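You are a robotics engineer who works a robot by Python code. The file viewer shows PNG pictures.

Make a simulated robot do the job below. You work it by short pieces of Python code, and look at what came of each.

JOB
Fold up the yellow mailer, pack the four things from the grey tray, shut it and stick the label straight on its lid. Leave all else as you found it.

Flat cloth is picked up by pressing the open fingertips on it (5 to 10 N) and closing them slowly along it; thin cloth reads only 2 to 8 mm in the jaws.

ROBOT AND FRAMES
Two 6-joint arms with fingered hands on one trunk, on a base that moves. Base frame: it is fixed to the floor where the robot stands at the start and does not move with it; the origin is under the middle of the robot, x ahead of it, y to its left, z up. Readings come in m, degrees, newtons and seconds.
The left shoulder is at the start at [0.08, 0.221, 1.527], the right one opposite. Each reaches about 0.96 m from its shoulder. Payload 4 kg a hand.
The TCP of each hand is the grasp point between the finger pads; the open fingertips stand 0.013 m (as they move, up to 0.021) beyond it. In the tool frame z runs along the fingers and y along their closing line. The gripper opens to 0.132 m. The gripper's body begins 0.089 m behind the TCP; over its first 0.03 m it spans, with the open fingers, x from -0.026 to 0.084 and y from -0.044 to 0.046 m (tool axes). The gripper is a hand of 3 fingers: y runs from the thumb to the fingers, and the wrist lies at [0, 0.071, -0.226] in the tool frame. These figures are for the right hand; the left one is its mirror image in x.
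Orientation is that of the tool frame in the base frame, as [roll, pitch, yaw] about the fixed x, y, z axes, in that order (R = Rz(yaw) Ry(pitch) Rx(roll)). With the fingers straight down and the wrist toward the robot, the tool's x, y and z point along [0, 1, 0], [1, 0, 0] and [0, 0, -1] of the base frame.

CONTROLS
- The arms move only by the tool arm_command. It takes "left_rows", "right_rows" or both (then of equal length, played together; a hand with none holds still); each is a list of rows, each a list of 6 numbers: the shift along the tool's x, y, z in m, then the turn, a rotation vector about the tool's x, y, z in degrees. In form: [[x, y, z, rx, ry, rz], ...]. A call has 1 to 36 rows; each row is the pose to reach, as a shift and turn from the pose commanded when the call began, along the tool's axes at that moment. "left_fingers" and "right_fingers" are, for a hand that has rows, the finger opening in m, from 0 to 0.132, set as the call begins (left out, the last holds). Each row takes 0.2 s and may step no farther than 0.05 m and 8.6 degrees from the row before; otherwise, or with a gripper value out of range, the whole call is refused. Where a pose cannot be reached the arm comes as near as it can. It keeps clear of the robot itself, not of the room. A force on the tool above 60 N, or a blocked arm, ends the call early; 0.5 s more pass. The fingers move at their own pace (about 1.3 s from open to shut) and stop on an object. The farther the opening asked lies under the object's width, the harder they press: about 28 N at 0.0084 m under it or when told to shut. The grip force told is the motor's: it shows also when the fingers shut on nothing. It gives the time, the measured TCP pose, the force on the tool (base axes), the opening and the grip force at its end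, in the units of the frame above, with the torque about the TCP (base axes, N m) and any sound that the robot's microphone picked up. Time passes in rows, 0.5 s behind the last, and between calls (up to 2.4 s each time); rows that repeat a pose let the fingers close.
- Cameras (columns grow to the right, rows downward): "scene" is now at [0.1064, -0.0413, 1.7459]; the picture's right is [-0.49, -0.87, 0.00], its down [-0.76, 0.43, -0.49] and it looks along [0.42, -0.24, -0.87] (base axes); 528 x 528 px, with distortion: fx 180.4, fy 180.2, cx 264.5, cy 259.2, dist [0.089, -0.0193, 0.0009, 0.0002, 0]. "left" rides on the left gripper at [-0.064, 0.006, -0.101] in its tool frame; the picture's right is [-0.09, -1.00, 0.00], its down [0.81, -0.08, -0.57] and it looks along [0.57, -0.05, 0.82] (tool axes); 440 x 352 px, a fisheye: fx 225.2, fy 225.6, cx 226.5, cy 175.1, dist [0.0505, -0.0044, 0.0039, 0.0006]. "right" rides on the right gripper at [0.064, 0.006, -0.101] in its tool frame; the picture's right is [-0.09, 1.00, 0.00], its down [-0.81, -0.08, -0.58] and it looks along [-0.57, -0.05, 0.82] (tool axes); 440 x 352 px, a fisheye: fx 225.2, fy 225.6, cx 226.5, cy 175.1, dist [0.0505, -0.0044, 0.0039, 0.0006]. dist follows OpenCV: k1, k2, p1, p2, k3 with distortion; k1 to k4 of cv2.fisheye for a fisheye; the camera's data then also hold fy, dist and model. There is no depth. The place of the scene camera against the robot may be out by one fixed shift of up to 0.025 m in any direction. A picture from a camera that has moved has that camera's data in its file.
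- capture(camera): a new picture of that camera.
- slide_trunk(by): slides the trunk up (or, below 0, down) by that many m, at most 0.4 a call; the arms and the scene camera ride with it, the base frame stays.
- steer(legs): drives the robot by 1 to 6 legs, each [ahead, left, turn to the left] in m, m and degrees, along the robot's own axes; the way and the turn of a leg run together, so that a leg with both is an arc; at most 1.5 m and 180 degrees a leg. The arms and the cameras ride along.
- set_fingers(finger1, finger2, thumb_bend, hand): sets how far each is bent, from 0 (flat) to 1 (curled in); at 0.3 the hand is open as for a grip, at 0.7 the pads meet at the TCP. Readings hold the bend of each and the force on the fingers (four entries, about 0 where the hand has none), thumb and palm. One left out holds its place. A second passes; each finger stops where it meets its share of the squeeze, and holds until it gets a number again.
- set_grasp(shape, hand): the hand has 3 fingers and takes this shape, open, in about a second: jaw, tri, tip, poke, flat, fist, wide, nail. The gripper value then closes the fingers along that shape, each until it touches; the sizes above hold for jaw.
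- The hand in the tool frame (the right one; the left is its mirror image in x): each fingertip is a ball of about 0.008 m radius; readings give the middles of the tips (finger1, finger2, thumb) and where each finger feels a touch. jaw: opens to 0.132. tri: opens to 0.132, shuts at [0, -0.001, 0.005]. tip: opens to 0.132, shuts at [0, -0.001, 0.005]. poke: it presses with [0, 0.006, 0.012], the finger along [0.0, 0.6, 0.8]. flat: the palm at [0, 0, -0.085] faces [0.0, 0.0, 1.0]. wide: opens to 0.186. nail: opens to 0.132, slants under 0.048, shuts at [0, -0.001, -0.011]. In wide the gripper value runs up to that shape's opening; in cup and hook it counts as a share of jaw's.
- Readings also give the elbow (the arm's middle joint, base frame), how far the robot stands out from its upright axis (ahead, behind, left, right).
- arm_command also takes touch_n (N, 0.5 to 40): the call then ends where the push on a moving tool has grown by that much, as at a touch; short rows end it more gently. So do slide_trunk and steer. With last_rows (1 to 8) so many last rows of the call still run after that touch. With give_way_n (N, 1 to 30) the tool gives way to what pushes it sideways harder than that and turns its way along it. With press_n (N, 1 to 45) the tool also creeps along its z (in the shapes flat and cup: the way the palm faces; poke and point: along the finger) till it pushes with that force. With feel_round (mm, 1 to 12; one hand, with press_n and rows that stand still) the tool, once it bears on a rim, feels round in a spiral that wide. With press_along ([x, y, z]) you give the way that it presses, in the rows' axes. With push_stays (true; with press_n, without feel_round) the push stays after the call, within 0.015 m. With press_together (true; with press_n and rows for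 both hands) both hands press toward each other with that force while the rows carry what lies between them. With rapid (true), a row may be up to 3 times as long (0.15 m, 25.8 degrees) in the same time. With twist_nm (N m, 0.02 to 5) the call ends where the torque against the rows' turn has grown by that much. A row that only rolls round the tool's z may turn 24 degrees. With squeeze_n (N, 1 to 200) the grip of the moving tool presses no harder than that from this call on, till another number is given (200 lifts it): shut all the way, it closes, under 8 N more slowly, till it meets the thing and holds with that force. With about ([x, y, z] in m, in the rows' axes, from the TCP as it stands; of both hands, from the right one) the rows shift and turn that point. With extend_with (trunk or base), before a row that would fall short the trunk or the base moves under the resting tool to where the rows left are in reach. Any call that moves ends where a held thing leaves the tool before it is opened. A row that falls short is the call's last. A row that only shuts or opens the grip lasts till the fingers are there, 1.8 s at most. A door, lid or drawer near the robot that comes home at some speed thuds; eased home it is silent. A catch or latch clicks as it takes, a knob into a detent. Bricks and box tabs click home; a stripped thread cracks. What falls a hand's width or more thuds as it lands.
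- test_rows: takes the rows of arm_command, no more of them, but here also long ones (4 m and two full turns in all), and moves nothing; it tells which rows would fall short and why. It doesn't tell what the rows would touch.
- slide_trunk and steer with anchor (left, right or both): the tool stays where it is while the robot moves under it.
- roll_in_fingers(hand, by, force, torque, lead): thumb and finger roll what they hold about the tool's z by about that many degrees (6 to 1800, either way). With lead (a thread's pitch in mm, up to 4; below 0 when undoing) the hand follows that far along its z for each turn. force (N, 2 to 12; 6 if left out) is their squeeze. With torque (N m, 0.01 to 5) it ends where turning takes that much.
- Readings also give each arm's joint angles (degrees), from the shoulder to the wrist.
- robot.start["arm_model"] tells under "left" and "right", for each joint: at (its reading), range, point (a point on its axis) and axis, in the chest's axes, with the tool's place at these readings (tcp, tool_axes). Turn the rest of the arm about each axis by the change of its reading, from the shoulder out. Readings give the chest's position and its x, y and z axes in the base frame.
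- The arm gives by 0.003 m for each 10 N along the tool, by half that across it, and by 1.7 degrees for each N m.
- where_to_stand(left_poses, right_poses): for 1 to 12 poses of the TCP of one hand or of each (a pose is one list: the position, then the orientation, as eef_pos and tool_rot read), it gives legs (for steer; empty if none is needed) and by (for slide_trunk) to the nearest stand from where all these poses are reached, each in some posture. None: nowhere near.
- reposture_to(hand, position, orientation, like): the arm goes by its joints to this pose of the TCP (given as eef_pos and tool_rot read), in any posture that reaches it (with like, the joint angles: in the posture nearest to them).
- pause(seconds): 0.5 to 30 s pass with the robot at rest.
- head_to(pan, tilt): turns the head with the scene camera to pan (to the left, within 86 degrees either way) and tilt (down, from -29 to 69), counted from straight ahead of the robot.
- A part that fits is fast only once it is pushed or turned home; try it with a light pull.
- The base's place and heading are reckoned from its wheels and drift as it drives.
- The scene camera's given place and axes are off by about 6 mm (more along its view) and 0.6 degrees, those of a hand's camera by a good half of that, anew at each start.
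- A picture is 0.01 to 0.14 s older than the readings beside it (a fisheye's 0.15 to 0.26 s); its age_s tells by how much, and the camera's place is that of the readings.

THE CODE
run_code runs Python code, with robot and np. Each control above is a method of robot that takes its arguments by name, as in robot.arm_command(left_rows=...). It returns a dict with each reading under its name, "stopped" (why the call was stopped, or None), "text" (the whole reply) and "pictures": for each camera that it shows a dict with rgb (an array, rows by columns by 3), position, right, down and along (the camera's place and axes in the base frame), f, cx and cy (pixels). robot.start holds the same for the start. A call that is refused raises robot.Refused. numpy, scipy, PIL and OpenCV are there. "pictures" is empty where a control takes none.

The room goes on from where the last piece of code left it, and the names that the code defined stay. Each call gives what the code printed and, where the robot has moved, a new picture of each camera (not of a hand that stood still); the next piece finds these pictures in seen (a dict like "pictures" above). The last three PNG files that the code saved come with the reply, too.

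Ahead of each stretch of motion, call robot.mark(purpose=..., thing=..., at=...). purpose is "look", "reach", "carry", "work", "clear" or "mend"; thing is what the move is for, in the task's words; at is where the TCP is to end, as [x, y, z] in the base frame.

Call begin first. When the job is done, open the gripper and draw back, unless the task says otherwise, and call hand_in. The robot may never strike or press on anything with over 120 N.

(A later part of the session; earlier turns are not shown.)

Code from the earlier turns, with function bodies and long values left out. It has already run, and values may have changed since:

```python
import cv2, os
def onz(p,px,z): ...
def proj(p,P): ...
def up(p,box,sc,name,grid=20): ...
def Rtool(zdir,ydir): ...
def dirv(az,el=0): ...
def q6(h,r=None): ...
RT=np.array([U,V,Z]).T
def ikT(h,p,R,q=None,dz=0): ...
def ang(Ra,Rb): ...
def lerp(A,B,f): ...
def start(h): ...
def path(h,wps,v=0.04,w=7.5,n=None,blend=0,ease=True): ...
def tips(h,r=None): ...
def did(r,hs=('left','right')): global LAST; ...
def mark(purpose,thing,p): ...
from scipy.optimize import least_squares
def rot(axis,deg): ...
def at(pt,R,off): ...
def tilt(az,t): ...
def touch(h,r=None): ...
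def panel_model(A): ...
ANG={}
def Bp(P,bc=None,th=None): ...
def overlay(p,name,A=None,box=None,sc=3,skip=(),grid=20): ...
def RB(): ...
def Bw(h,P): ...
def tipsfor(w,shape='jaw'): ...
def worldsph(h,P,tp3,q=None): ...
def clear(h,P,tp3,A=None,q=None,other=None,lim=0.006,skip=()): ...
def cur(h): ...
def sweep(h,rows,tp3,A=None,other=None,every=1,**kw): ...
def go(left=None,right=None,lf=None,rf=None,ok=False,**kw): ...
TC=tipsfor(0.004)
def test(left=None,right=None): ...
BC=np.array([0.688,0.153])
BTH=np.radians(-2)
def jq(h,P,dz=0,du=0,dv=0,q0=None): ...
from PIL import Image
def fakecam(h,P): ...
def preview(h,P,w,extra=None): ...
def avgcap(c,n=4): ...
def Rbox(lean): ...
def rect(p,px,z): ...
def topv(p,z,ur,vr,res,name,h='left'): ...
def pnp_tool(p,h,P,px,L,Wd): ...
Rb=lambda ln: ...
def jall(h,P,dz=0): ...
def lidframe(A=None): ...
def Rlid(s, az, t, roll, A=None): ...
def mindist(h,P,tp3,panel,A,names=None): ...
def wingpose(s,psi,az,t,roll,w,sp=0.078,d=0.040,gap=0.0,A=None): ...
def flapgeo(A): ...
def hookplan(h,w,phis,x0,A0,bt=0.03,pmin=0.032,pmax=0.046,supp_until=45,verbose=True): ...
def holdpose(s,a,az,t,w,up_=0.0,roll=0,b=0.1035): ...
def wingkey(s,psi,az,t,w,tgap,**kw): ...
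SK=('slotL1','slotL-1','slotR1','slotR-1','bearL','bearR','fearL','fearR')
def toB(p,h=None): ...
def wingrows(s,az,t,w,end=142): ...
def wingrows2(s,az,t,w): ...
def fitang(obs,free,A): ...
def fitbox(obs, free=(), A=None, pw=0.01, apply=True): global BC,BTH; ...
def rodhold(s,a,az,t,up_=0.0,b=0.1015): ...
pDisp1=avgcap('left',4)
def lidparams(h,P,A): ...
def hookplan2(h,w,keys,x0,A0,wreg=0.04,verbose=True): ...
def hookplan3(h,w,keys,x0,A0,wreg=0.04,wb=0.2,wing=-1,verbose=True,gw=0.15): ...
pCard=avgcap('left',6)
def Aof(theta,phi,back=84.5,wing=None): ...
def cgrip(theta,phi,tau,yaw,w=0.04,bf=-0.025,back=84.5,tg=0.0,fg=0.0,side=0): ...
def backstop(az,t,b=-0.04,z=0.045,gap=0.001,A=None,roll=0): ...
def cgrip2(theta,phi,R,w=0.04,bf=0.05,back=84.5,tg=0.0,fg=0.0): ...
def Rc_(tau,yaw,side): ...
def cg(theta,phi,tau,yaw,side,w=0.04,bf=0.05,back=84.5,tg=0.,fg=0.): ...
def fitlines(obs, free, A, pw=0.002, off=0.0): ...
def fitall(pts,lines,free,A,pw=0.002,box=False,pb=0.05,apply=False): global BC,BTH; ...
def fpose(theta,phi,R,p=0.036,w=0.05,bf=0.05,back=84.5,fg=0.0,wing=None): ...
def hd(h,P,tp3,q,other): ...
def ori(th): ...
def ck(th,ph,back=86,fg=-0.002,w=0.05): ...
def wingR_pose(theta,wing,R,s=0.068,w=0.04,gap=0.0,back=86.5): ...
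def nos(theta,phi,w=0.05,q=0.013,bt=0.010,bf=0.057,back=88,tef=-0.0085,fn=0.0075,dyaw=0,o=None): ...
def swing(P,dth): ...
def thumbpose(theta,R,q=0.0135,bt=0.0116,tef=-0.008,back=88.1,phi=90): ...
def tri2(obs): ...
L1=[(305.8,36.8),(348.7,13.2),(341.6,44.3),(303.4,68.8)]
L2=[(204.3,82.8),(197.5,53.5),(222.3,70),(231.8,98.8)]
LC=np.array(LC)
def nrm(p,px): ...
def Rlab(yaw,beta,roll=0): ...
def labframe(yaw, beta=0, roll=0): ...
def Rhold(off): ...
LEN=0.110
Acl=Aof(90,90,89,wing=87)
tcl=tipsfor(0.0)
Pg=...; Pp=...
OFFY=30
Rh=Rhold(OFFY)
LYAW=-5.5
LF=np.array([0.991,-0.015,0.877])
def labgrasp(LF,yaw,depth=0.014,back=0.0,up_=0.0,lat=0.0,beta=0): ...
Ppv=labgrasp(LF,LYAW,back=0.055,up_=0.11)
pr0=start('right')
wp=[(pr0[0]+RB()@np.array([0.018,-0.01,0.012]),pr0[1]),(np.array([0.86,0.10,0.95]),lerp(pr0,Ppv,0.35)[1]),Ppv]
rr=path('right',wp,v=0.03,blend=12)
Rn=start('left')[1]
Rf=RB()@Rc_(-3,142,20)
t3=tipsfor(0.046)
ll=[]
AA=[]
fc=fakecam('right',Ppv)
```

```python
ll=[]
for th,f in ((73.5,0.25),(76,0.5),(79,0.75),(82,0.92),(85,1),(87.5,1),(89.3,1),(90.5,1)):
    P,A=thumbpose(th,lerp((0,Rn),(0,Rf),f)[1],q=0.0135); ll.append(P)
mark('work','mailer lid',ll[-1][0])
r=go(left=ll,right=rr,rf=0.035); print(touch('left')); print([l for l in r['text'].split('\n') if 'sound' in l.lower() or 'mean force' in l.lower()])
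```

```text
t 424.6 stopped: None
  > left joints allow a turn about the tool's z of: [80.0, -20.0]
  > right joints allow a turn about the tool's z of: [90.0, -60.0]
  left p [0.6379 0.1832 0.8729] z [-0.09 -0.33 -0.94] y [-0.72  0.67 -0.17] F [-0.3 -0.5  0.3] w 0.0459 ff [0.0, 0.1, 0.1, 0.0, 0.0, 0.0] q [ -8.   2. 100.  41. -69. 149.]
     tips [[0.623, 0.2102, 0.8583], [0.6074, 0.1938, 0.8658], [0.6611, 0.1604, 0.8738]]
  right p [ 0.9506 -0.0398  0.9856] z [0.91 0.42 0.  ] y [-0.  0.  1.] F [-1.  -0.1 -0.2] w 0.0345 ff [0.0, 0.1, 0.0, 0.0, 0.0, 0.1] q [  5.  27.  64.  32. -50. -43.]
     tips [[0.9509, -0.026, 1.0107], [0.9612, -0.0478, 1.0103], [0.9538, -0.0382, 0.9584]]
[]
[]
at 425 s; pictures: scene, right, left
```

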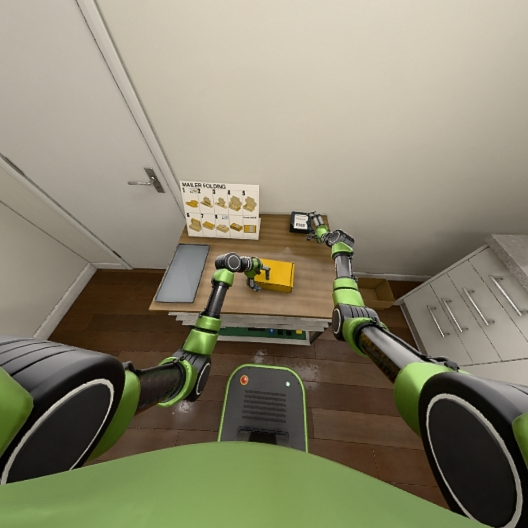

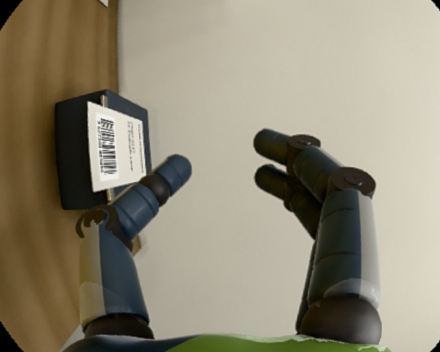

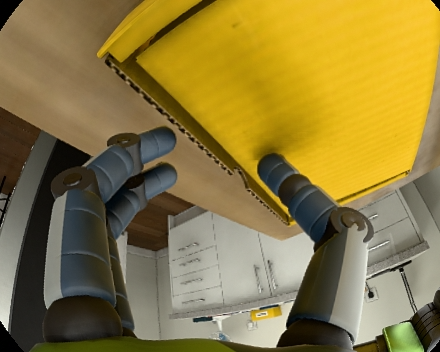

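```python
pl=avgcap('left',5); pr=avgcap('right',6); pLab1=pr
overlay(pl,'l.png',Aof(90,90,89,wing=87),sc=2.5,skip=SK)
up(pr,(30,50,230,230),5.5,'r.png')
ps=avgcap('scene',6); up(ps,(230,195,340,305),9,'s.png')
```

```text
at 425 s; pictures: l.png, r.png, s.png
```

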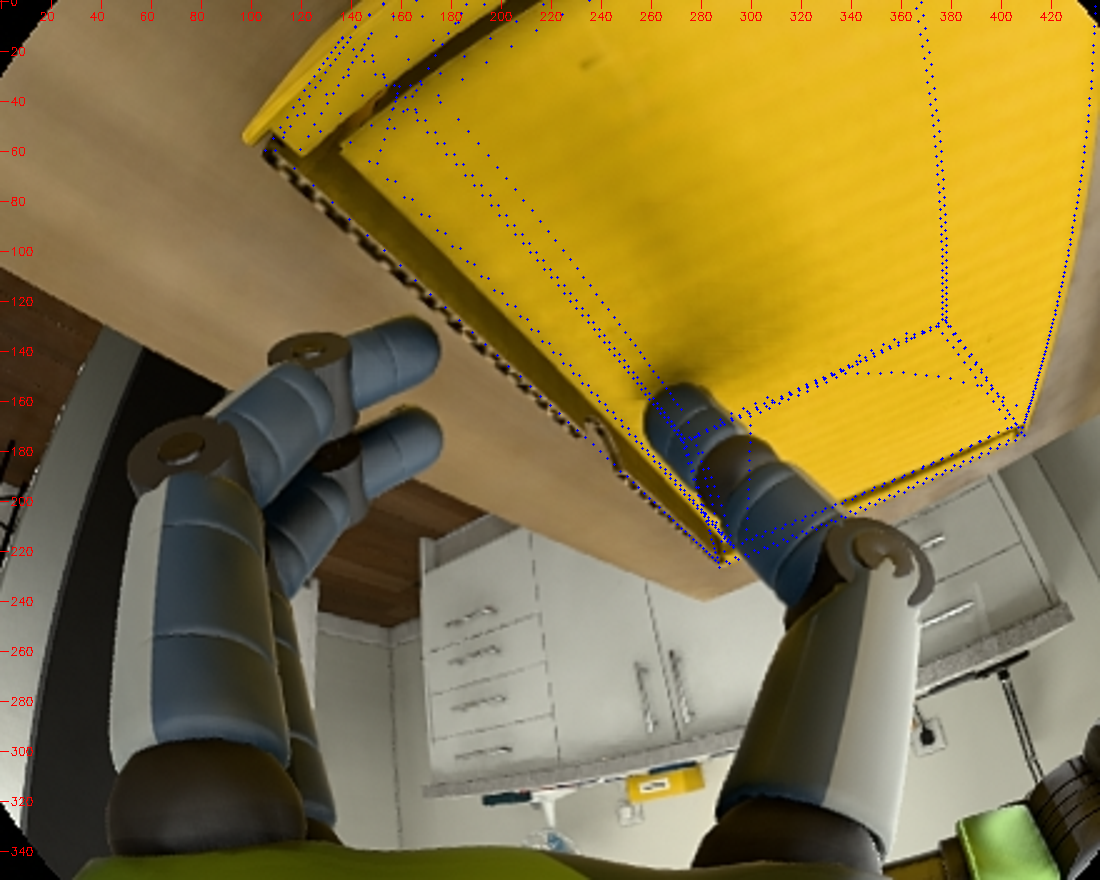

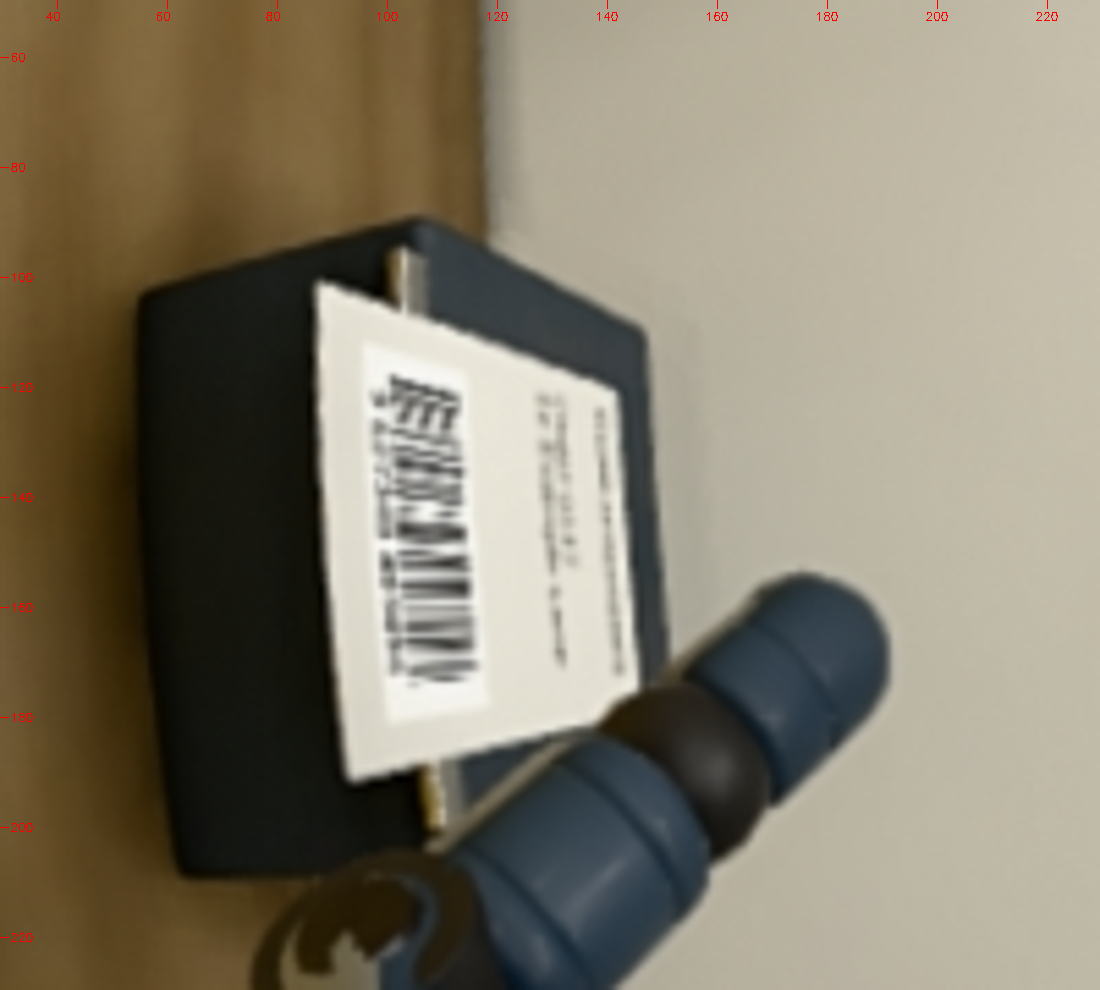

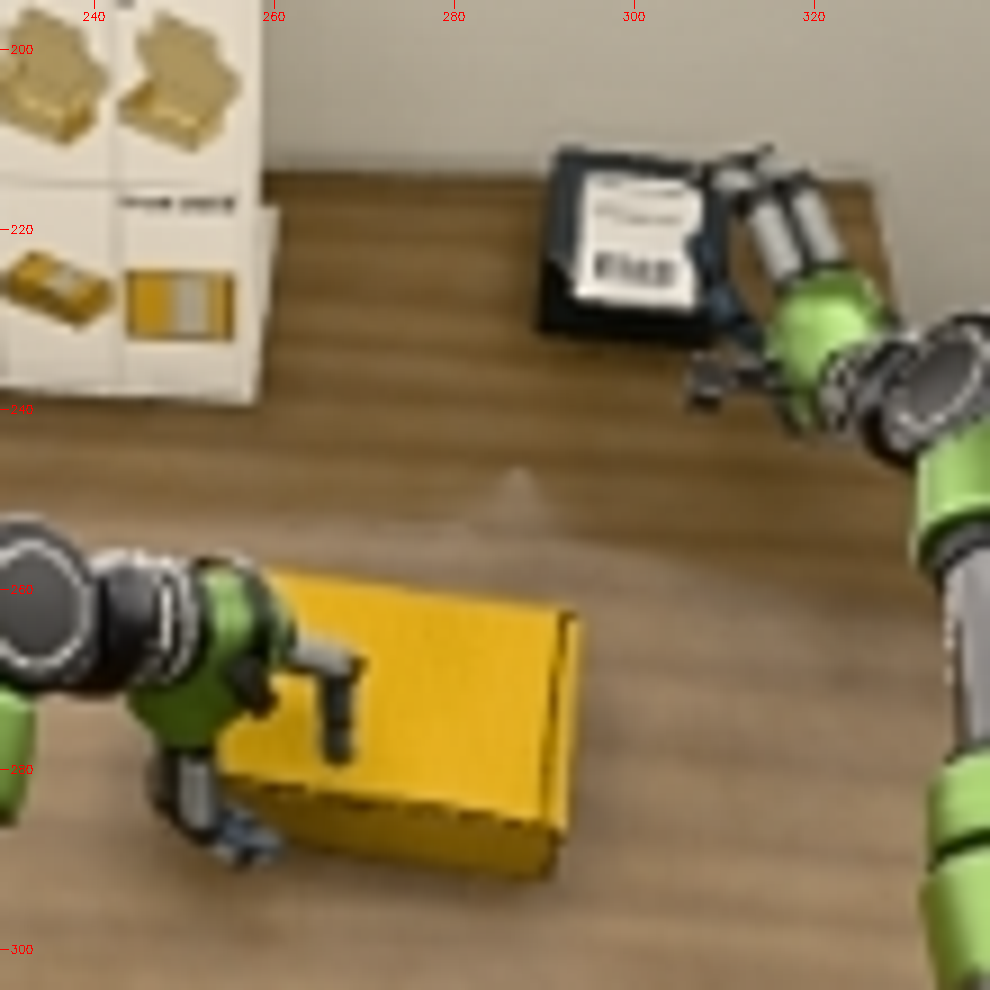

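```python
pts=[(pl,'left','lid',3,(135.5,57.5)),(pl,'left','outL',2,(97,56.5)),(pl,'left','back',2,(410,171.5)),(pl,'left','outR',2,(291,225))]
lines=[(pl,'left','flap',(0,1),[(165,93),(200,127),(240,166)]),(pl,'left','front',(2,3),[(130,83),(180,130),(225,168),(265,203)]),(pl,'left','lid',(0,1),[(436,60),(428,110),(415,158)]),(pl,'left','lid',(1,2),[(350,195),(390,178)])]
A1=fitall(pts,lines,['back','lid','front'],Aof(92,88,89,wing=87),box=True,apply=True,pb=0.3,pw=0.05); ANG.update(A1); print(BC,np.degrees(BTH))
overlay(pl,'l.png',A1,sc=2.5,skip=SK+('wingL','wingR','flap','base'))
# label: rectangle fit over three views
L3=[(87,100.8),(141.5,121),None,(93.2,191.7)]
def labpts(x):
    Lf=labframe(x[3],x[6]); c=x[:3]; return np.array([c+Lf@[0,x[5]/2,0],c+Lf@[x[4],x[5]/2,0],c+Lf@[x[4],-x[5]/2,0],c+Lf@[0,-x[5]/2,0]])
def f(x):
    Q=labpts(x); o=[]
    for p,L,wt in ((pDisp1,L1,0.4),(pCard,L2,0.4),(pLab1,L3,1)):
        for q,px in zip(Q,L):
            if px is not None: o+=list(wt*(proj(p,q[None]@RT.T)[0]-px))
    return np.r_[o,0.3*x[6]]
o=least_squares(f,[0.991,-0.015,0.877,-5,0.11,0.072,0],x_scale=[1e-3]*3+[1,1e-3,1e-3,1]); print(o.x.round(4),o.fun.round(1))
for z in (0.872,0.875,0.878):
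    Q=np.array([onz(pLab1,[px],z)[0] for px in L3 if px is not None])@RT; print(z,Q[:,:2].round(4).tolist(),'len %.4f wid %.4f'%(np.linalg.norm(Q[1]-Q[0]),np.linalg.norm(Q[2]-Q[0])),'yaw',np.degrees(np.arctan2(*(Q[1]-Q[0])[[1,0]])).round(1),(np.degrees(np.arctan2(*(Q[0]-Q[2])[[1,0]]))-90).round(1))
Bt=np.array([onz(pLab1,[px],0.7995)[0] for px in [(54.5,104.5),(62,209.5)]])@RT; print('dispenser foot',Bt.round(4),np.degrees(np.arctan2(*(Bt[0]-Bt[1])[[1,0]]))-90)
for z in (0.872,0.875,0.878): print(z,(np.array([onz(pLab1,[px],z)[0] for px in [(105,88.5),(101,95),(107,201)]])@RT).round(4).tolist())
```

```text
{'back': 89.5, 'lid': 88.7, 'front': 87.9} theta 88.2 box [1.3  3.19 0.67] res [-4.6, 1.6, 2.2, 0.9, 0.8, -0.6, -1.9, 1.3, 2.6, 2.2, 1.2, 0.5, -1.4, 0.3, 0.9, -0.6, -0.9, -0.3, 2.4, -0.2]
[0.7034 0.1463] -6.275881627413515
[ 0.9939 -0.02    0.8727 -6.2898  0.1165  0.0775 -0.4825] [ 0.3  0.2  0.3 -0.   0.2 -0.2 -0.   0.1 -0.2  0.2 -0.1  0.6 -0.2  0.5  0.1  0.7  0.3  0.1  0.1 -0.2 -0.2 -0.  -0.1]
0.872 [[0.9987, 0.0188], [1.1176, 0.0059], [0.9909, -0.0588]] len 0.1196 wid 0.0780 yaw -6.2 -5.7
0.875 [[0.9945, 0.0178], [1.1105, 0.0052], [0.9869, -0.058]] len 0.1167 wid 0.0761 yaw -6.2 -5.7
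0.878 [[0.9904, 0.0167], [1.1034, 0.0044], [0.983, -0.0571]] len 0.1138 wid 0.0742 yaw -6.2 -5.7
dispenser foot [[ 1.0338  0.0334  0.7995]
 [ 1.0209 -0.083   0.7995]] -6.32976687663907
0.872 [[1.0304, 0.035, 0.872], [1.0222, 0.0272, 0.872], [1.0092, -0.0724, 0.872]]
0.875 [[1.0255, 0.0336, 0.875], [1.0175, 0.0259, 0.875], [1.0048, -0.0712, 0.875]]
0.878 [[1.0205, 0.0321, 0.878], [1.0128, 0.0247, 0.878], [1.0004, -0.07, 0.878]]
at 425 s; pictures: l.png
```

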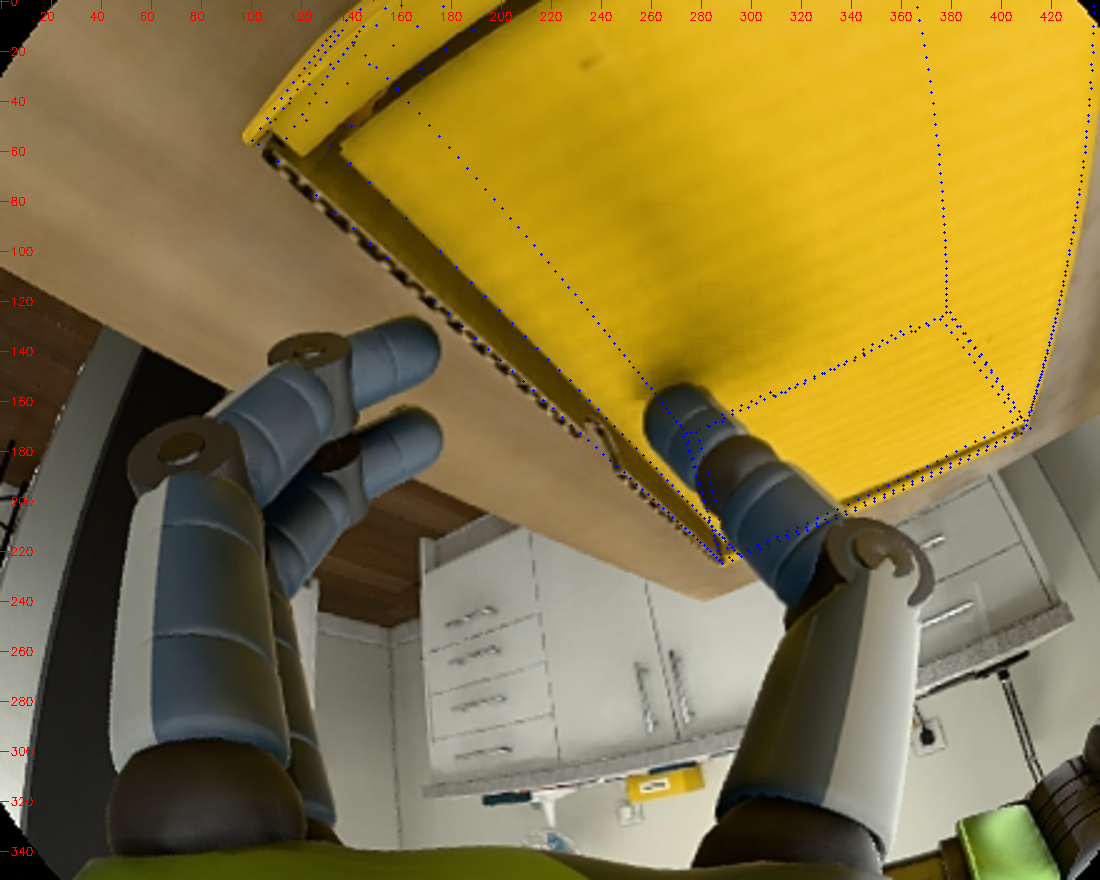

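```python
LYAW=-6.2; LEN=0.116; LWID=0.0765; LF=np.array([0.992,-0.020,0.8745])
Acl=Aof(91.5,88,89.3,wing=87); ANG.update(Acl)
def placepose(beta=25,afar=0.062,b=-0.02,h=0.0,depth=0.014,yaw=0.0):
    Lf=RB()@labframe(yaw,beta); far=Bw('right',[afar,b,0.0638+h]); pin=far-Lf[:,0]*(LEN-depth)
    Q=np.array([far+Lf@[-LEN,LWID/2,0],far+Lf@[0,LWID/2,0],far+Lf@[0,-LWID/2,0],far+Lf@[-LEN,-LWID/2,0]])
    return at(pin,Lf@Rh,[0,0,0.0045]),Q
Pp,Q=placepose(h=0.012); qp=jq('right',Pp,-0.11); print(qp)
oth=worldsph('right',Pp,tcl)
ims=[]
for az,t,a,b,hh in ((-90,20,0.05,0.02,0.05),(-75,22,0.045,0.03,0.06),(-90,25,0.03,0.05,0.06),(-60,22,0.03,0.04,0.06)):
    R=RB()@tilt(az,t); Pw=(Bw('left',[a,b,0.0638+0.013+hh]),R); Ppin=(Bw('left',[0.05,-0.02,0.0638+0.013]),R)
    print(az,t,jq('left',Pw),jq('left',Pw,-0.11),jq('left',Ppin,-0.11),hd('left',Ppin,TC,None,oth),round(ang(R,start('left')[1])))
    fc=fakecam('left',Pw); im=np.full((352,440,3),255,np.uint8)
    for P_,col in ((Bp(panel_model(Acl)['lid']),(230,180,0)),(Q,(200,200,200))):
        D=np.vstack([np.linspace(P_[i],P_[(i+1)%4],20) for i in range(4)]); cv2.fillPoly(im,[proj(fc,D@RT.T).astype(np.int32)],col)
    for h_,P_,tt in (('right',Pp,tcl),('left',Pw,TC)):
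        n,c,r_=worldsph(h_,P_,tt)
        for nm,c_,rr_ in zip(n,c,r_):
            if h_=='right' or nm[:2] in('f1','f2','th'):
                e=proj(fc,RT@c_)[0]; d=np.linalg.norm(RT@c_-fc['position']); cv2.circle(im,(int(e[0]),int(e[1])),int(225*rr_/d),(90,110,140) if h_=='left' else (90,160,90),-1)
    ims.append(im)
Image.fromarray(np.vstack([np.hstack(ims[:2]),np.hstack(ims[2:])])).save('a.png')
```

```text
[-20.  -4. 127.  13. -95.   4.]
-90 20 [ -6.  29.  71.  60. -94.  99.] [  -6.   32.   84.   62. -102.  113.] [-10.  31.  78.  60. -95. 109.] (np.float64(0.054), 'thp', 'f2m') 52
-75 22 [ -4.  21.  83.  59. -84. 110.] [ -4.  26.  95.  59. -93. 124.] [-10.  24.  87.  56. -83. 119.] (np.float64(0.052), 'f1p', 'f1t') 39
-90 25 [ -1.  25.  76.  66. -98.  99.] [  -1.   29.   88.   69. -104.  114.] [ -8.  30.  77.  65. -94. 107.] (np.float64(0.054), 'thp', 'f2m') 53
-60 22 [ -5.  14.  94.  52. -74. 122.] [ -5.  19. 106.  50. -84. 135.] [-12.  19.  95.  47. -73. 131.] (np.float64(0.037), 'f1p', 'f1t') 28
at 425 s; pictures: a.png
```

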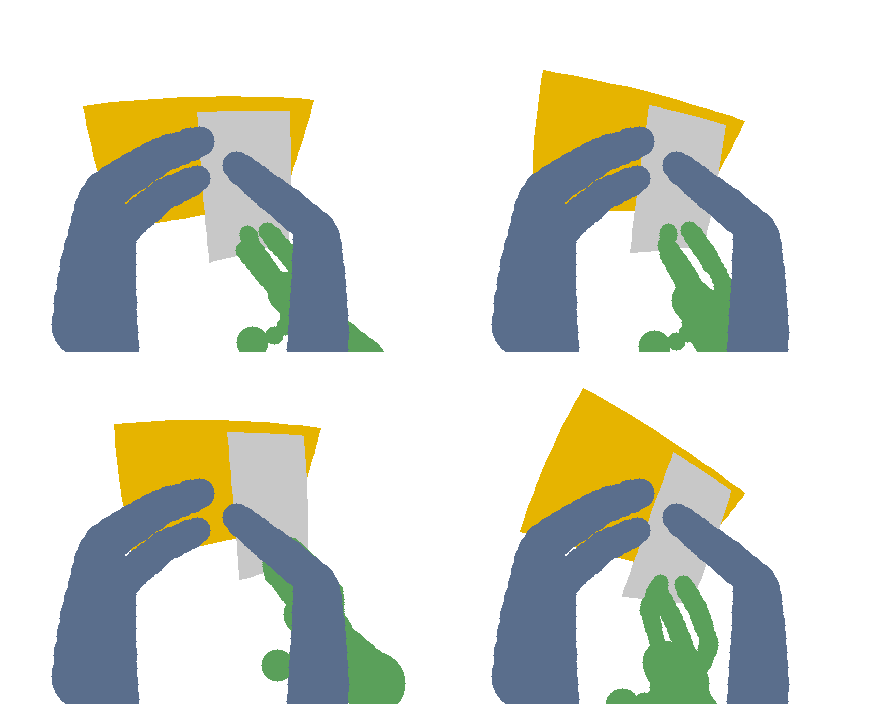

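```python
Rl=RB()@tilt(-80,20); Pw=(Bw('left',[0.045,0.035,0.0638+0.013+0.06]),Rl)
p0=start('left'); ll=path('left',[(p0[0]+[0.003,0,0.035],lerp(p0,Pw,0.15)[1]),Pw],v=0.028,blend=8)
sweep('left',ll,tipsfor(0.04),Acl,other=cur('right'),skip=SK,lim=0.004)
pr0=start('right'); Pd=(pr0[0]-[0,0,0.111],pr0[1]); print(clear('right',Pd,tipsfor(0.035),Acl,jq('right',Pd,-0.111) if False else None,lim=0.03,skip=SK))
n,c,r_=worldsph('right',Pd,tipsfor(0.035)); print('lowest',(c[:,2]-r_).min(),'foremost',(c[:,0]+r_).max())
mark('clear','mailer lid',Pw[0])
r=go(left=ll,lf=0.004)
mark('reach','label',Pd[0])
r=did(robot.slide_trunk(by=-0.111,anchor='left'),['left','right'])
```

```text
left rows 8 err 0.0000 margin 24 jump 7 q end [ -4.  24.  80.  59. -89. 107.]
{'thp-table': 14, 'thm-table': 13, 'palm-table': 27}
lowest 0.8129252414904248 foremost 0.9680942282937927
t 426.9 stopped: None
  > left joints allow a turn about the tool's z of: [40.0, -60.0]
  left p [0.7519 0.1746 0.9386] z [ 0.03 -0.35 -0.94] y [-0.06  0.94 -0.35] F [-0.3 -0.7 -0.7] w 0.0033 ff [0.0, 0.0, 0.0, 0.0, 0.0, 0.0] q [ -4.  23.  81.  59. -89. 107.]
     tips [[0.7638, 0.1828, 0.9304], [0.7387, 0.1818, 0.9303], [0.7525, 0.1626, 0.9385]]
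t 429.1 stopped: None
  left p [0.7523 0.1743 0.9384] z [ 0.03 -0.35 -0.94] y [-0.06  0.94 -0.35] F [ 0.9 -0.6 -0.3] w 0.0039 ff [0.0, 0.0, 0.0, 0.0, 0.0, 0.1] q [ -4.  28.  93.  60. -97. 121.]
     tips [[0.7642, 0.1826, 0.9302], [0.7391, 0.1815, 0.9302], [0.7529, 0.1623, 0.9383]]
  right p [ 0.9508 -0.041   0.8757] z [ 0.91  0.41 -0.  ] y [ 0. -0.  1.] F [ 0.5 -0.2 -0.3] w 0.0345 ff [0.0, 0.0, 0.1, 0.1, 0.1, 0.0] q [  5.  26.  65.  32. -50. -43.]
     tips [[0.9512, -0.0272, 0.9008], [0.9614, -0.0491, 0.9004], [0.9539, -0.0394, 0.8485]]
at 429 s; pictures: scene, right, left
```

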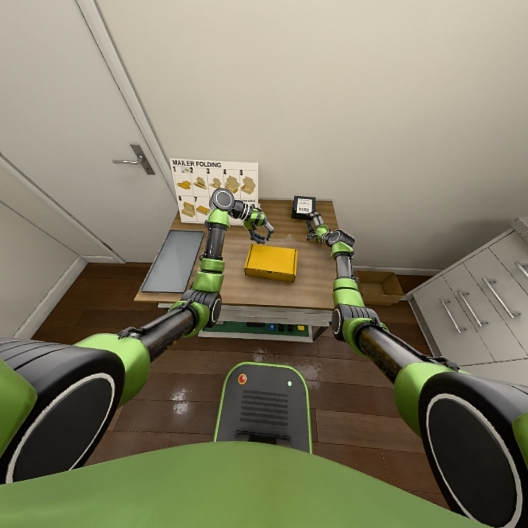

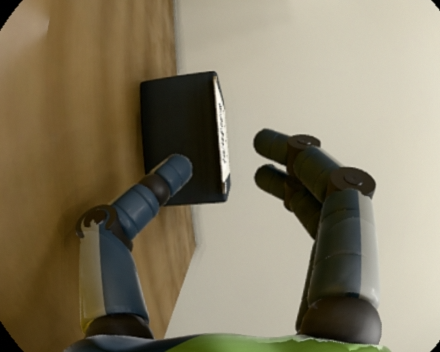

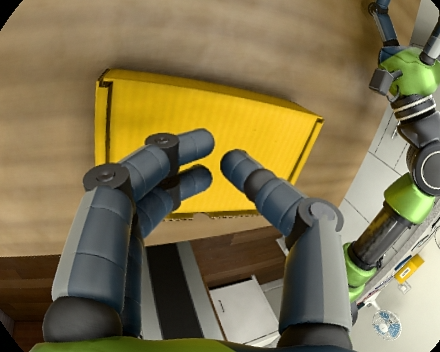

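```python
pl=avgcap('left',5); pr=avgcap('right',6); pLab2=pr
overlay(pl,'l.png',Acl,sc=2.5,skip=SK+('wingL','wingR','flap','base'))
box=(130,40,330,240); im=up(pr,box,5.5,'r.png')
Q=labpts(np.array([*LF,LYAW,LEN,LWID,0]))
for e in proj(pr,Q@RT.T): cv2.circle(im,(int((e[0]-box[0]+.5)*5.5),int((e[1]-box[1]+.5)*5.5)),3,(255,0,0),-1)
Image.fromarray(im).save('r.png'); print(proj(pr,Q@RT.T).round(1))
```

```text
[[216.8  79.1]
 [225.3 111.1]
 [230.3 172.5]
 [225.2 182.6]]
at 429 s; pictures: l.png, r.png
```

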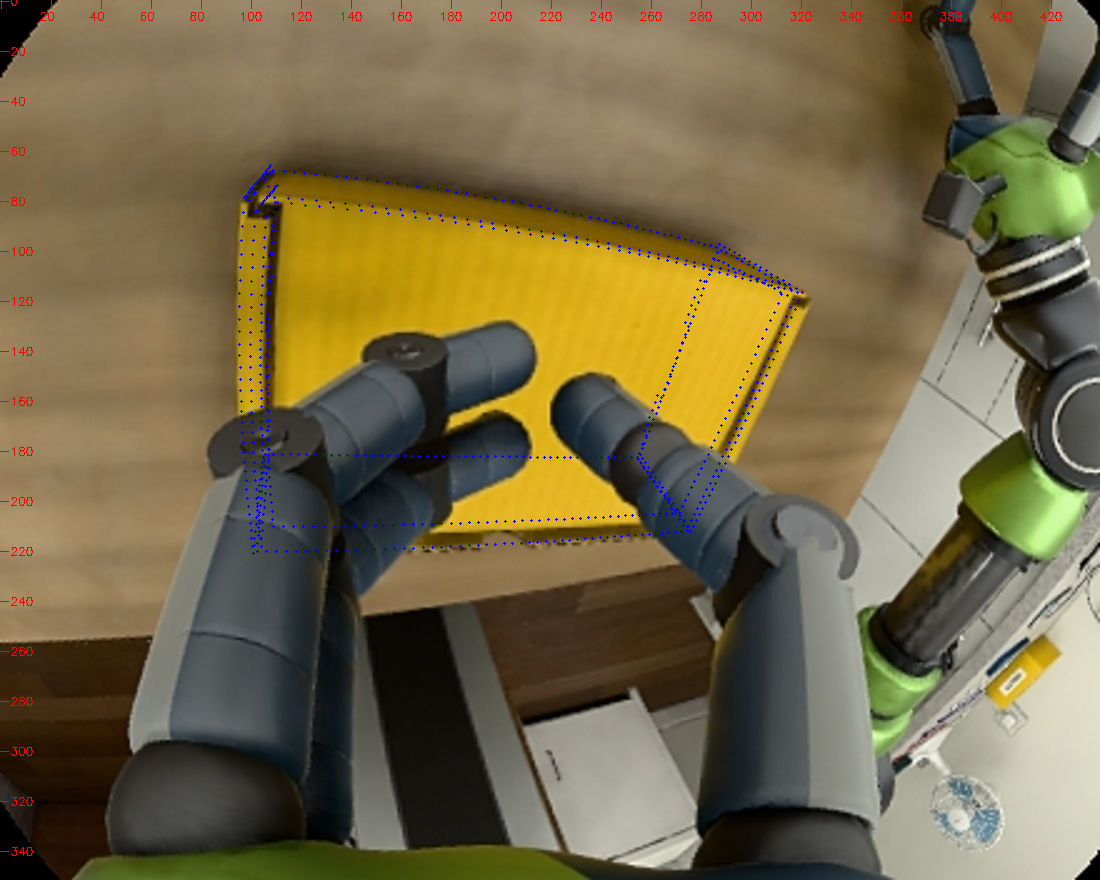

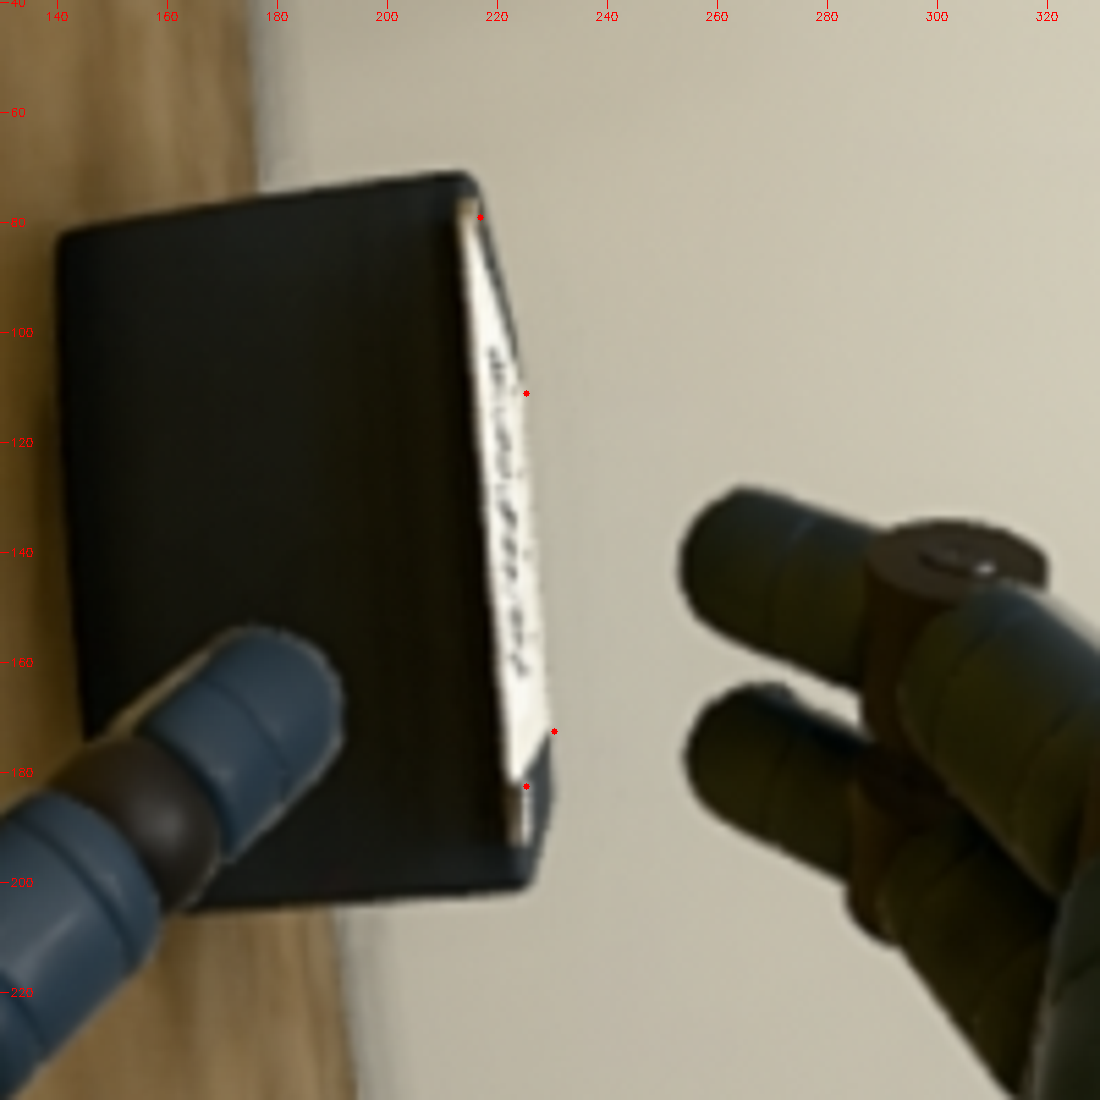

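```python
L4=[(213.5,77.5),(223.7,110),(229,172),(222.3,182.3)]
def f(x):
    Q=labpts(x); o=[]
    for p,L,wt in ((pDisp1,L1,0.15),(pCard,L2,0.15),(pLab1,L3,1),(pLab2,L4,1)):
        for q,px in zip(Q,L):
            if px is not None: o+=list(wt*(proj(p,q[None]@RT.T)[0]-px))
    return np.r_[o,0.3*x[6]]
o=least_squares(f,[0.991,-0.015,0.877,-5,0.11,0.072,0],x_scale=[1e-3]*3+[1,1e-3,1e-3,1]); print(o.x.round(4),o.fun.round(1))
xl=o.x
for nm,a,b in (('bar L',(101,95),(213,76)),('bar R',(107,201),(222.5,193)),('top FL',(105,88.5),(214.5,71)),('foot L',(54.5,104.5),(140,82))):
    X,e=tri2([(pLab1,a),(pLab2,b)]); print(nm,X.round(4),e,((X-xl[:3])@labframe(xl[3])).round(4))
# check of the camera against the fingertips
print(proj(pLab2,tips('right')@RT.T).round(1))
```

```text
[ 0.9944 -0.0195  0.8722 -6.0382  0.1188  0.0782 -0.1638] [ 0.1 -0.   0.2 -0.2  0.1 -0.3 -0.  -0.  -0.2  0.1 -0.2  0.1 -0.2  0.1 -0.   0.2 -0.  -0.8 -0.  -0.8 -0.4 -0.3  0.3  0.9  0.1  0.5 -0.2  0.2 -0.1  0.3 -0. ]
bar L [1.026  0.0285 0.8696] [0.2, 0.2] [ 0.0264  0.051  -0.0026]
bar R [ 1.0124 -0.0727  0.8699] [0.6, 0.6] [ 0.0236 -0.051  -0.0023]
top FL [1.0324 0.0353 0.8708] [0.3, 0.3] [ 0.0321  0.0585 -0.0014]
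foot L [1.0345 0.0346 0.7985] [1.0, 1.0] [ 0.0343  0.058  -0.0737]
[[265.6 137.7]
 [264.9 174.1]
 [174.7 166.9]]
at 429 s; pictures: none, as the robot has not moved
```

```python
LYAW=-6.05; LEN=0.118; LWID=0.078; LF=np.array([0.9944,-0.0195,0.8718])
Pg=labgrasp(LF,LYAW,depth=0.012); print(Pg[0],jq('right',Pg))
pre=labgrasp(LF,LYAW,depth=0.012,back=0.025)
rr=path('right',[pre,Pg],v=0.012,blend=3)+[Pg]
mark('reach','label',Pg[0])
r=go(right=rr,rf=0.02); print(touch('right'))
```

```text
[ 1.0022 -0.0226  0.8718] [  3.  37.  47.  33. -42. -45.]
t 430.9 stopped: None
  > right joints allow a turn about the tool's z of: [40.0, -50.0]
  right p [ 1.001  -0.0222  0.8725] z [0.91 0.41 0.  ] y [-0.  0.  1.] F [-0.7  0.3 -0.2] w 0.0202 ff [0.1, 0.0, 0.0, 0.0, 0.0, 0.0] q [  3.  37.  47.  33. -42. -45.]
     tips [[1.0009, -0.009, 0.8905], [1.0103, -0.0314, 0.8913], [1.0043, -0.0203, 0.8532]]
[]
at 431 s; pictures: scene, right
```

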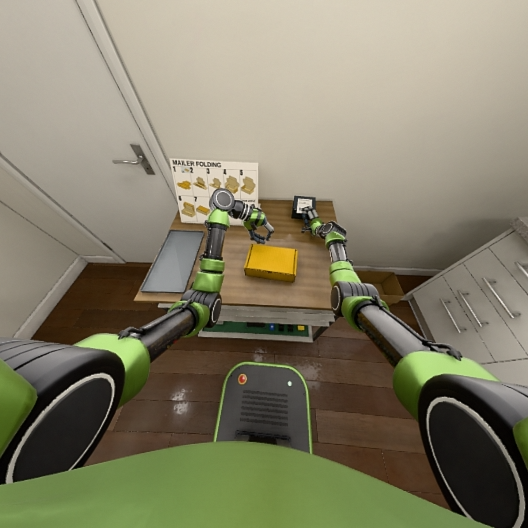

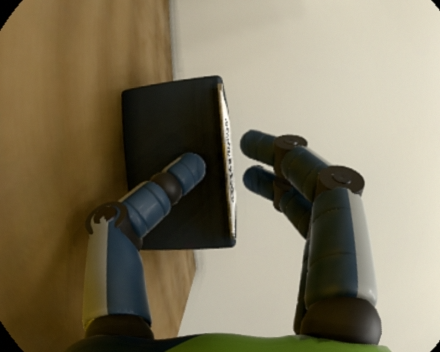

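```python
pr=avgcap('right',6); pLab3=pr
box=(130,10,330,230); im=up(pr,box,5,'r.png')
Q=labpts(np.array([*LF,LYAW,LEN,LWID,0]))
for e in proj(pr,Q@RT.T): cv2.circle(im,(int((e[0]-box[0]+.5)*5),int((e[1]-box[1]+.5)*5)),3,(255,0,0),-1)
Image.fromarray(im).save('r.png'); print(proj(pr,Q@RT.T).round(1))
print(((tips('right')-LF)@labframe(LYAW)).round(4))
```

```text
[[216.   88.6]
 [226.3 122.1]
 [232.4 197. ]
 [228.2 237. ]]
[[ 0.0053  0.0112  0.0187]
 [ 0.0171 -0.0101  0.0195]
 [ 0.0099  0.0003 -0.0186]]
at 431 s; pictures: r.png
```

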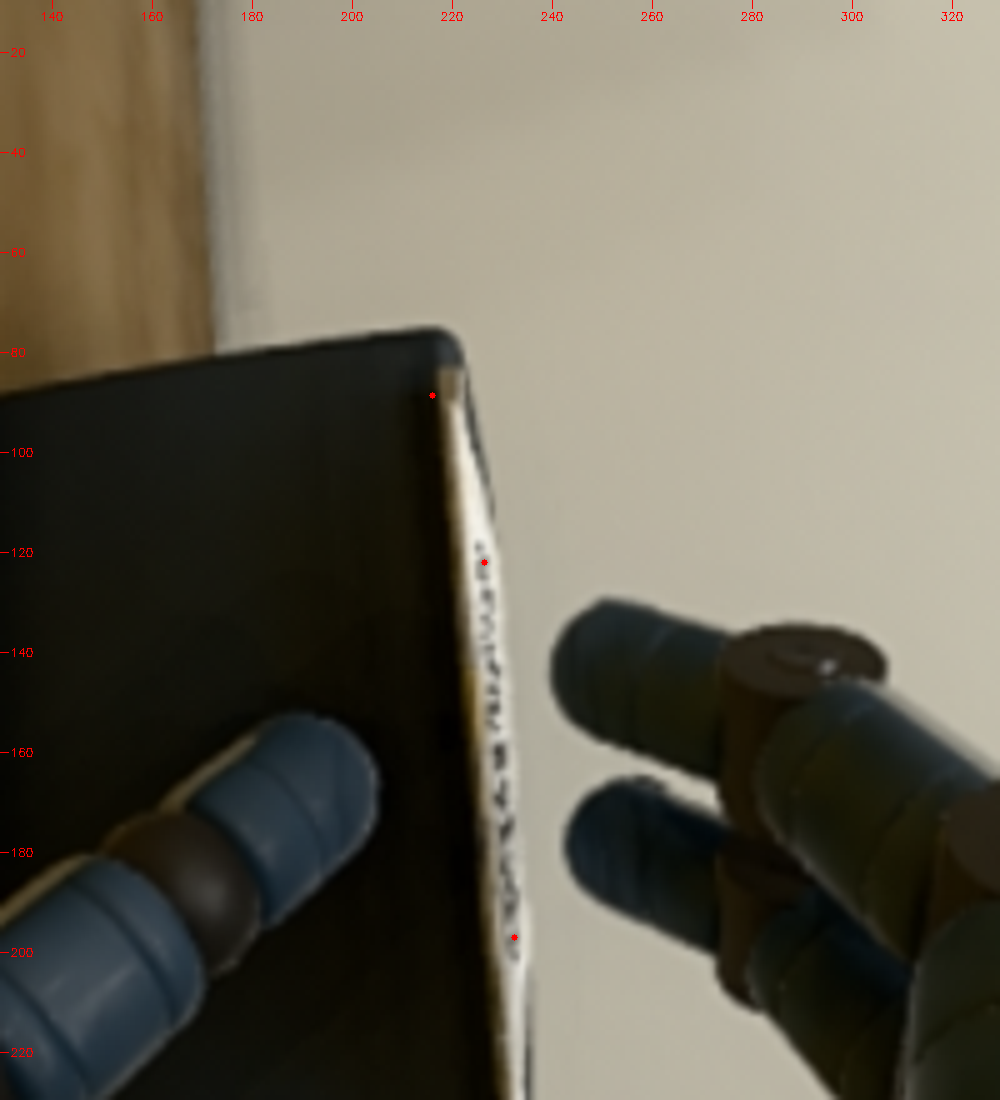

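```python
p,R=start('right'); Pg2=(p+labframe(LYAW)@np.array([0.0012,0,0.0016]),R)
mark('reach','label',Pg2[0])
r=go(right=[Pg2]*4,rf=0.0,squeeze_n=15); print(touch('right')); print([l for l in r['text'].split('\n') if 'right_grip' in l.lower() or 'right_finger' in l.lower()])
print(((tips('right')-LF)@labframe(LYAW)).round(4))
```

```text
t 432.3 stopped: None
  > right joints allow a turn about the tool's z of: [40.0, -50.0]
  right p [ 1.0034 -0.0225  0.8734] z [ 0.91  0.41 -0.  ] y [0. 0. 1.] F [1.7 0.3 1.1] w 0.0004 ff [6.5, 6.2, 0.0, 0.0, 10.0, 0.0] q [  3.  37.  46.  33. -42. -45.]
     tips [[1.0033, -0.0091, 0.8806], [1.0123, -0.0321, 0.8807], [1.0053, -0.0216, 0.8669]]
[([1.0038, -0.01, 0.874], [0.0112, 0.0006, 0.0055]), ([1.0123, -0.0321, 0.8758], [-0.0124, 0.0024, 0.0042]), ([1.0053, -0.0214, 0.8744], [0.0002, 0.001, 0.0022])]
['right_gripper_width: 0.0004', 'right_finger_force: 15.1', 'right_finger forces: [6.5, 6.2, 0.0, 0.0, 10.0, 0.0]', 'right_fingertips: [[0.0122, 0.0072, 0.0054], [-0.0124, 0.0073, 0.0042], [0.0, -0.0065, 0.0021]]']
[[ 0.0078  0.0113  0.0088]
 [ 0.0192 -0.0106  0.0089]
 [ 0.0111 -0.001  -0.0049]]
at 432 s; pictures: scene, right
```

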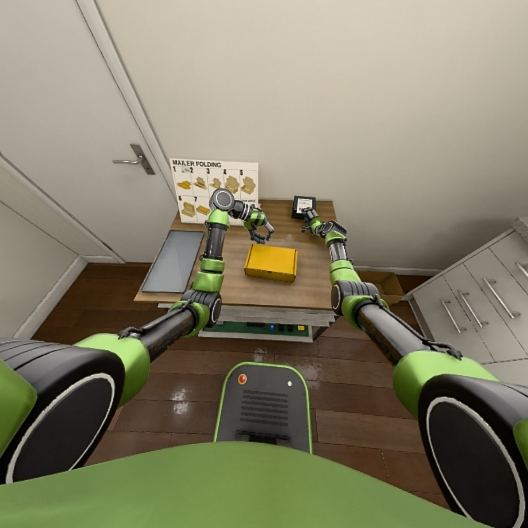

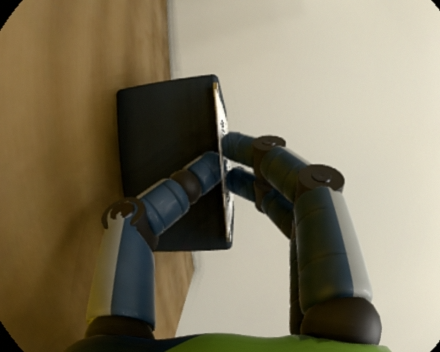

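```python
p,R=start('right'); Lf=labframe(LYAW)
W=[(p+Lf@np.array([-0.004,0,0.008]),R),(p+Lf@np.array([-0.022,0,0.032]),R)]
mark('carry','label',W[-1][0])
r=go(right=path('right',W,v=0.005,blend=2),touch_n=6,ok=True); print(touch('right')); print([l for l in r['text'].split('\n') if 'sound' in l.lower() or 'right_fingertips' in l.lower()])
```

```text
t 434.6 stopped: None
  > right joints allow a turn about the tool's z of: [80.0, -70.0]
  right p [ 0.979  -0.0198  0.9066] z [0.91 0.41 0.  ] y [-0.  0.  1.] F [ 0.1 -0.6  0.6] w 0.0004 ff [5.9, 5.8, 0.0, 0.0, 11.7, 0.1] q [  3.  31.  62.  29. -50. -39.]
     tips [[0.9789, -0.0064, 0.9138], [0.9876, -0.0291, 0.9124], [0.9809, -0.0189, 0.9001]]
[([0.9773, -0.0074, 0.9076], [0.012, 0.001, 0.0035]), ([0.9867, -0.0292, 0.9066], [-0.0118, 0.0, 0.0032]), ([0.9818, -0.018, 0.9067], [0.0004, 0.0001, 0.0033])]
['right_fingertips: [[0.0122, 0.0072, 0.0054], [-0.0121, 0.0058, 0.0041], [0.0, -0.0065, 0.0021]]']
at 435 s; pictures: scene, right
```

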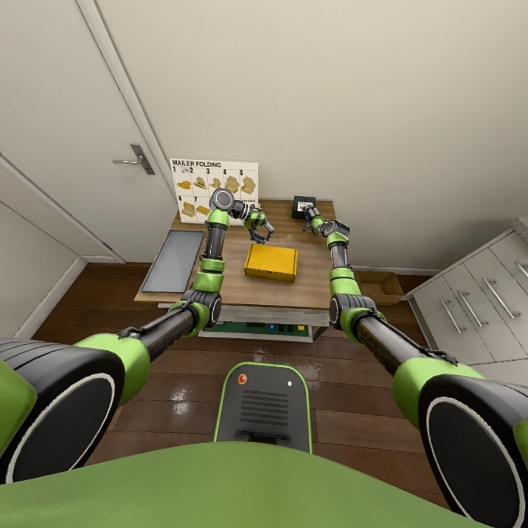

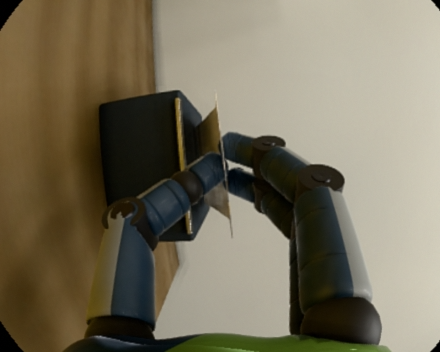

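```python
pr=avgcap('right',6); pLab4=pr; up(pr,(100,10,320,260),4.4,'r.png')
ps=avgcap('scene',6); up(ps,(280,180,345,245),14,'s.png')
```

```text
at 435 s; pictures: r.png, s.png
```

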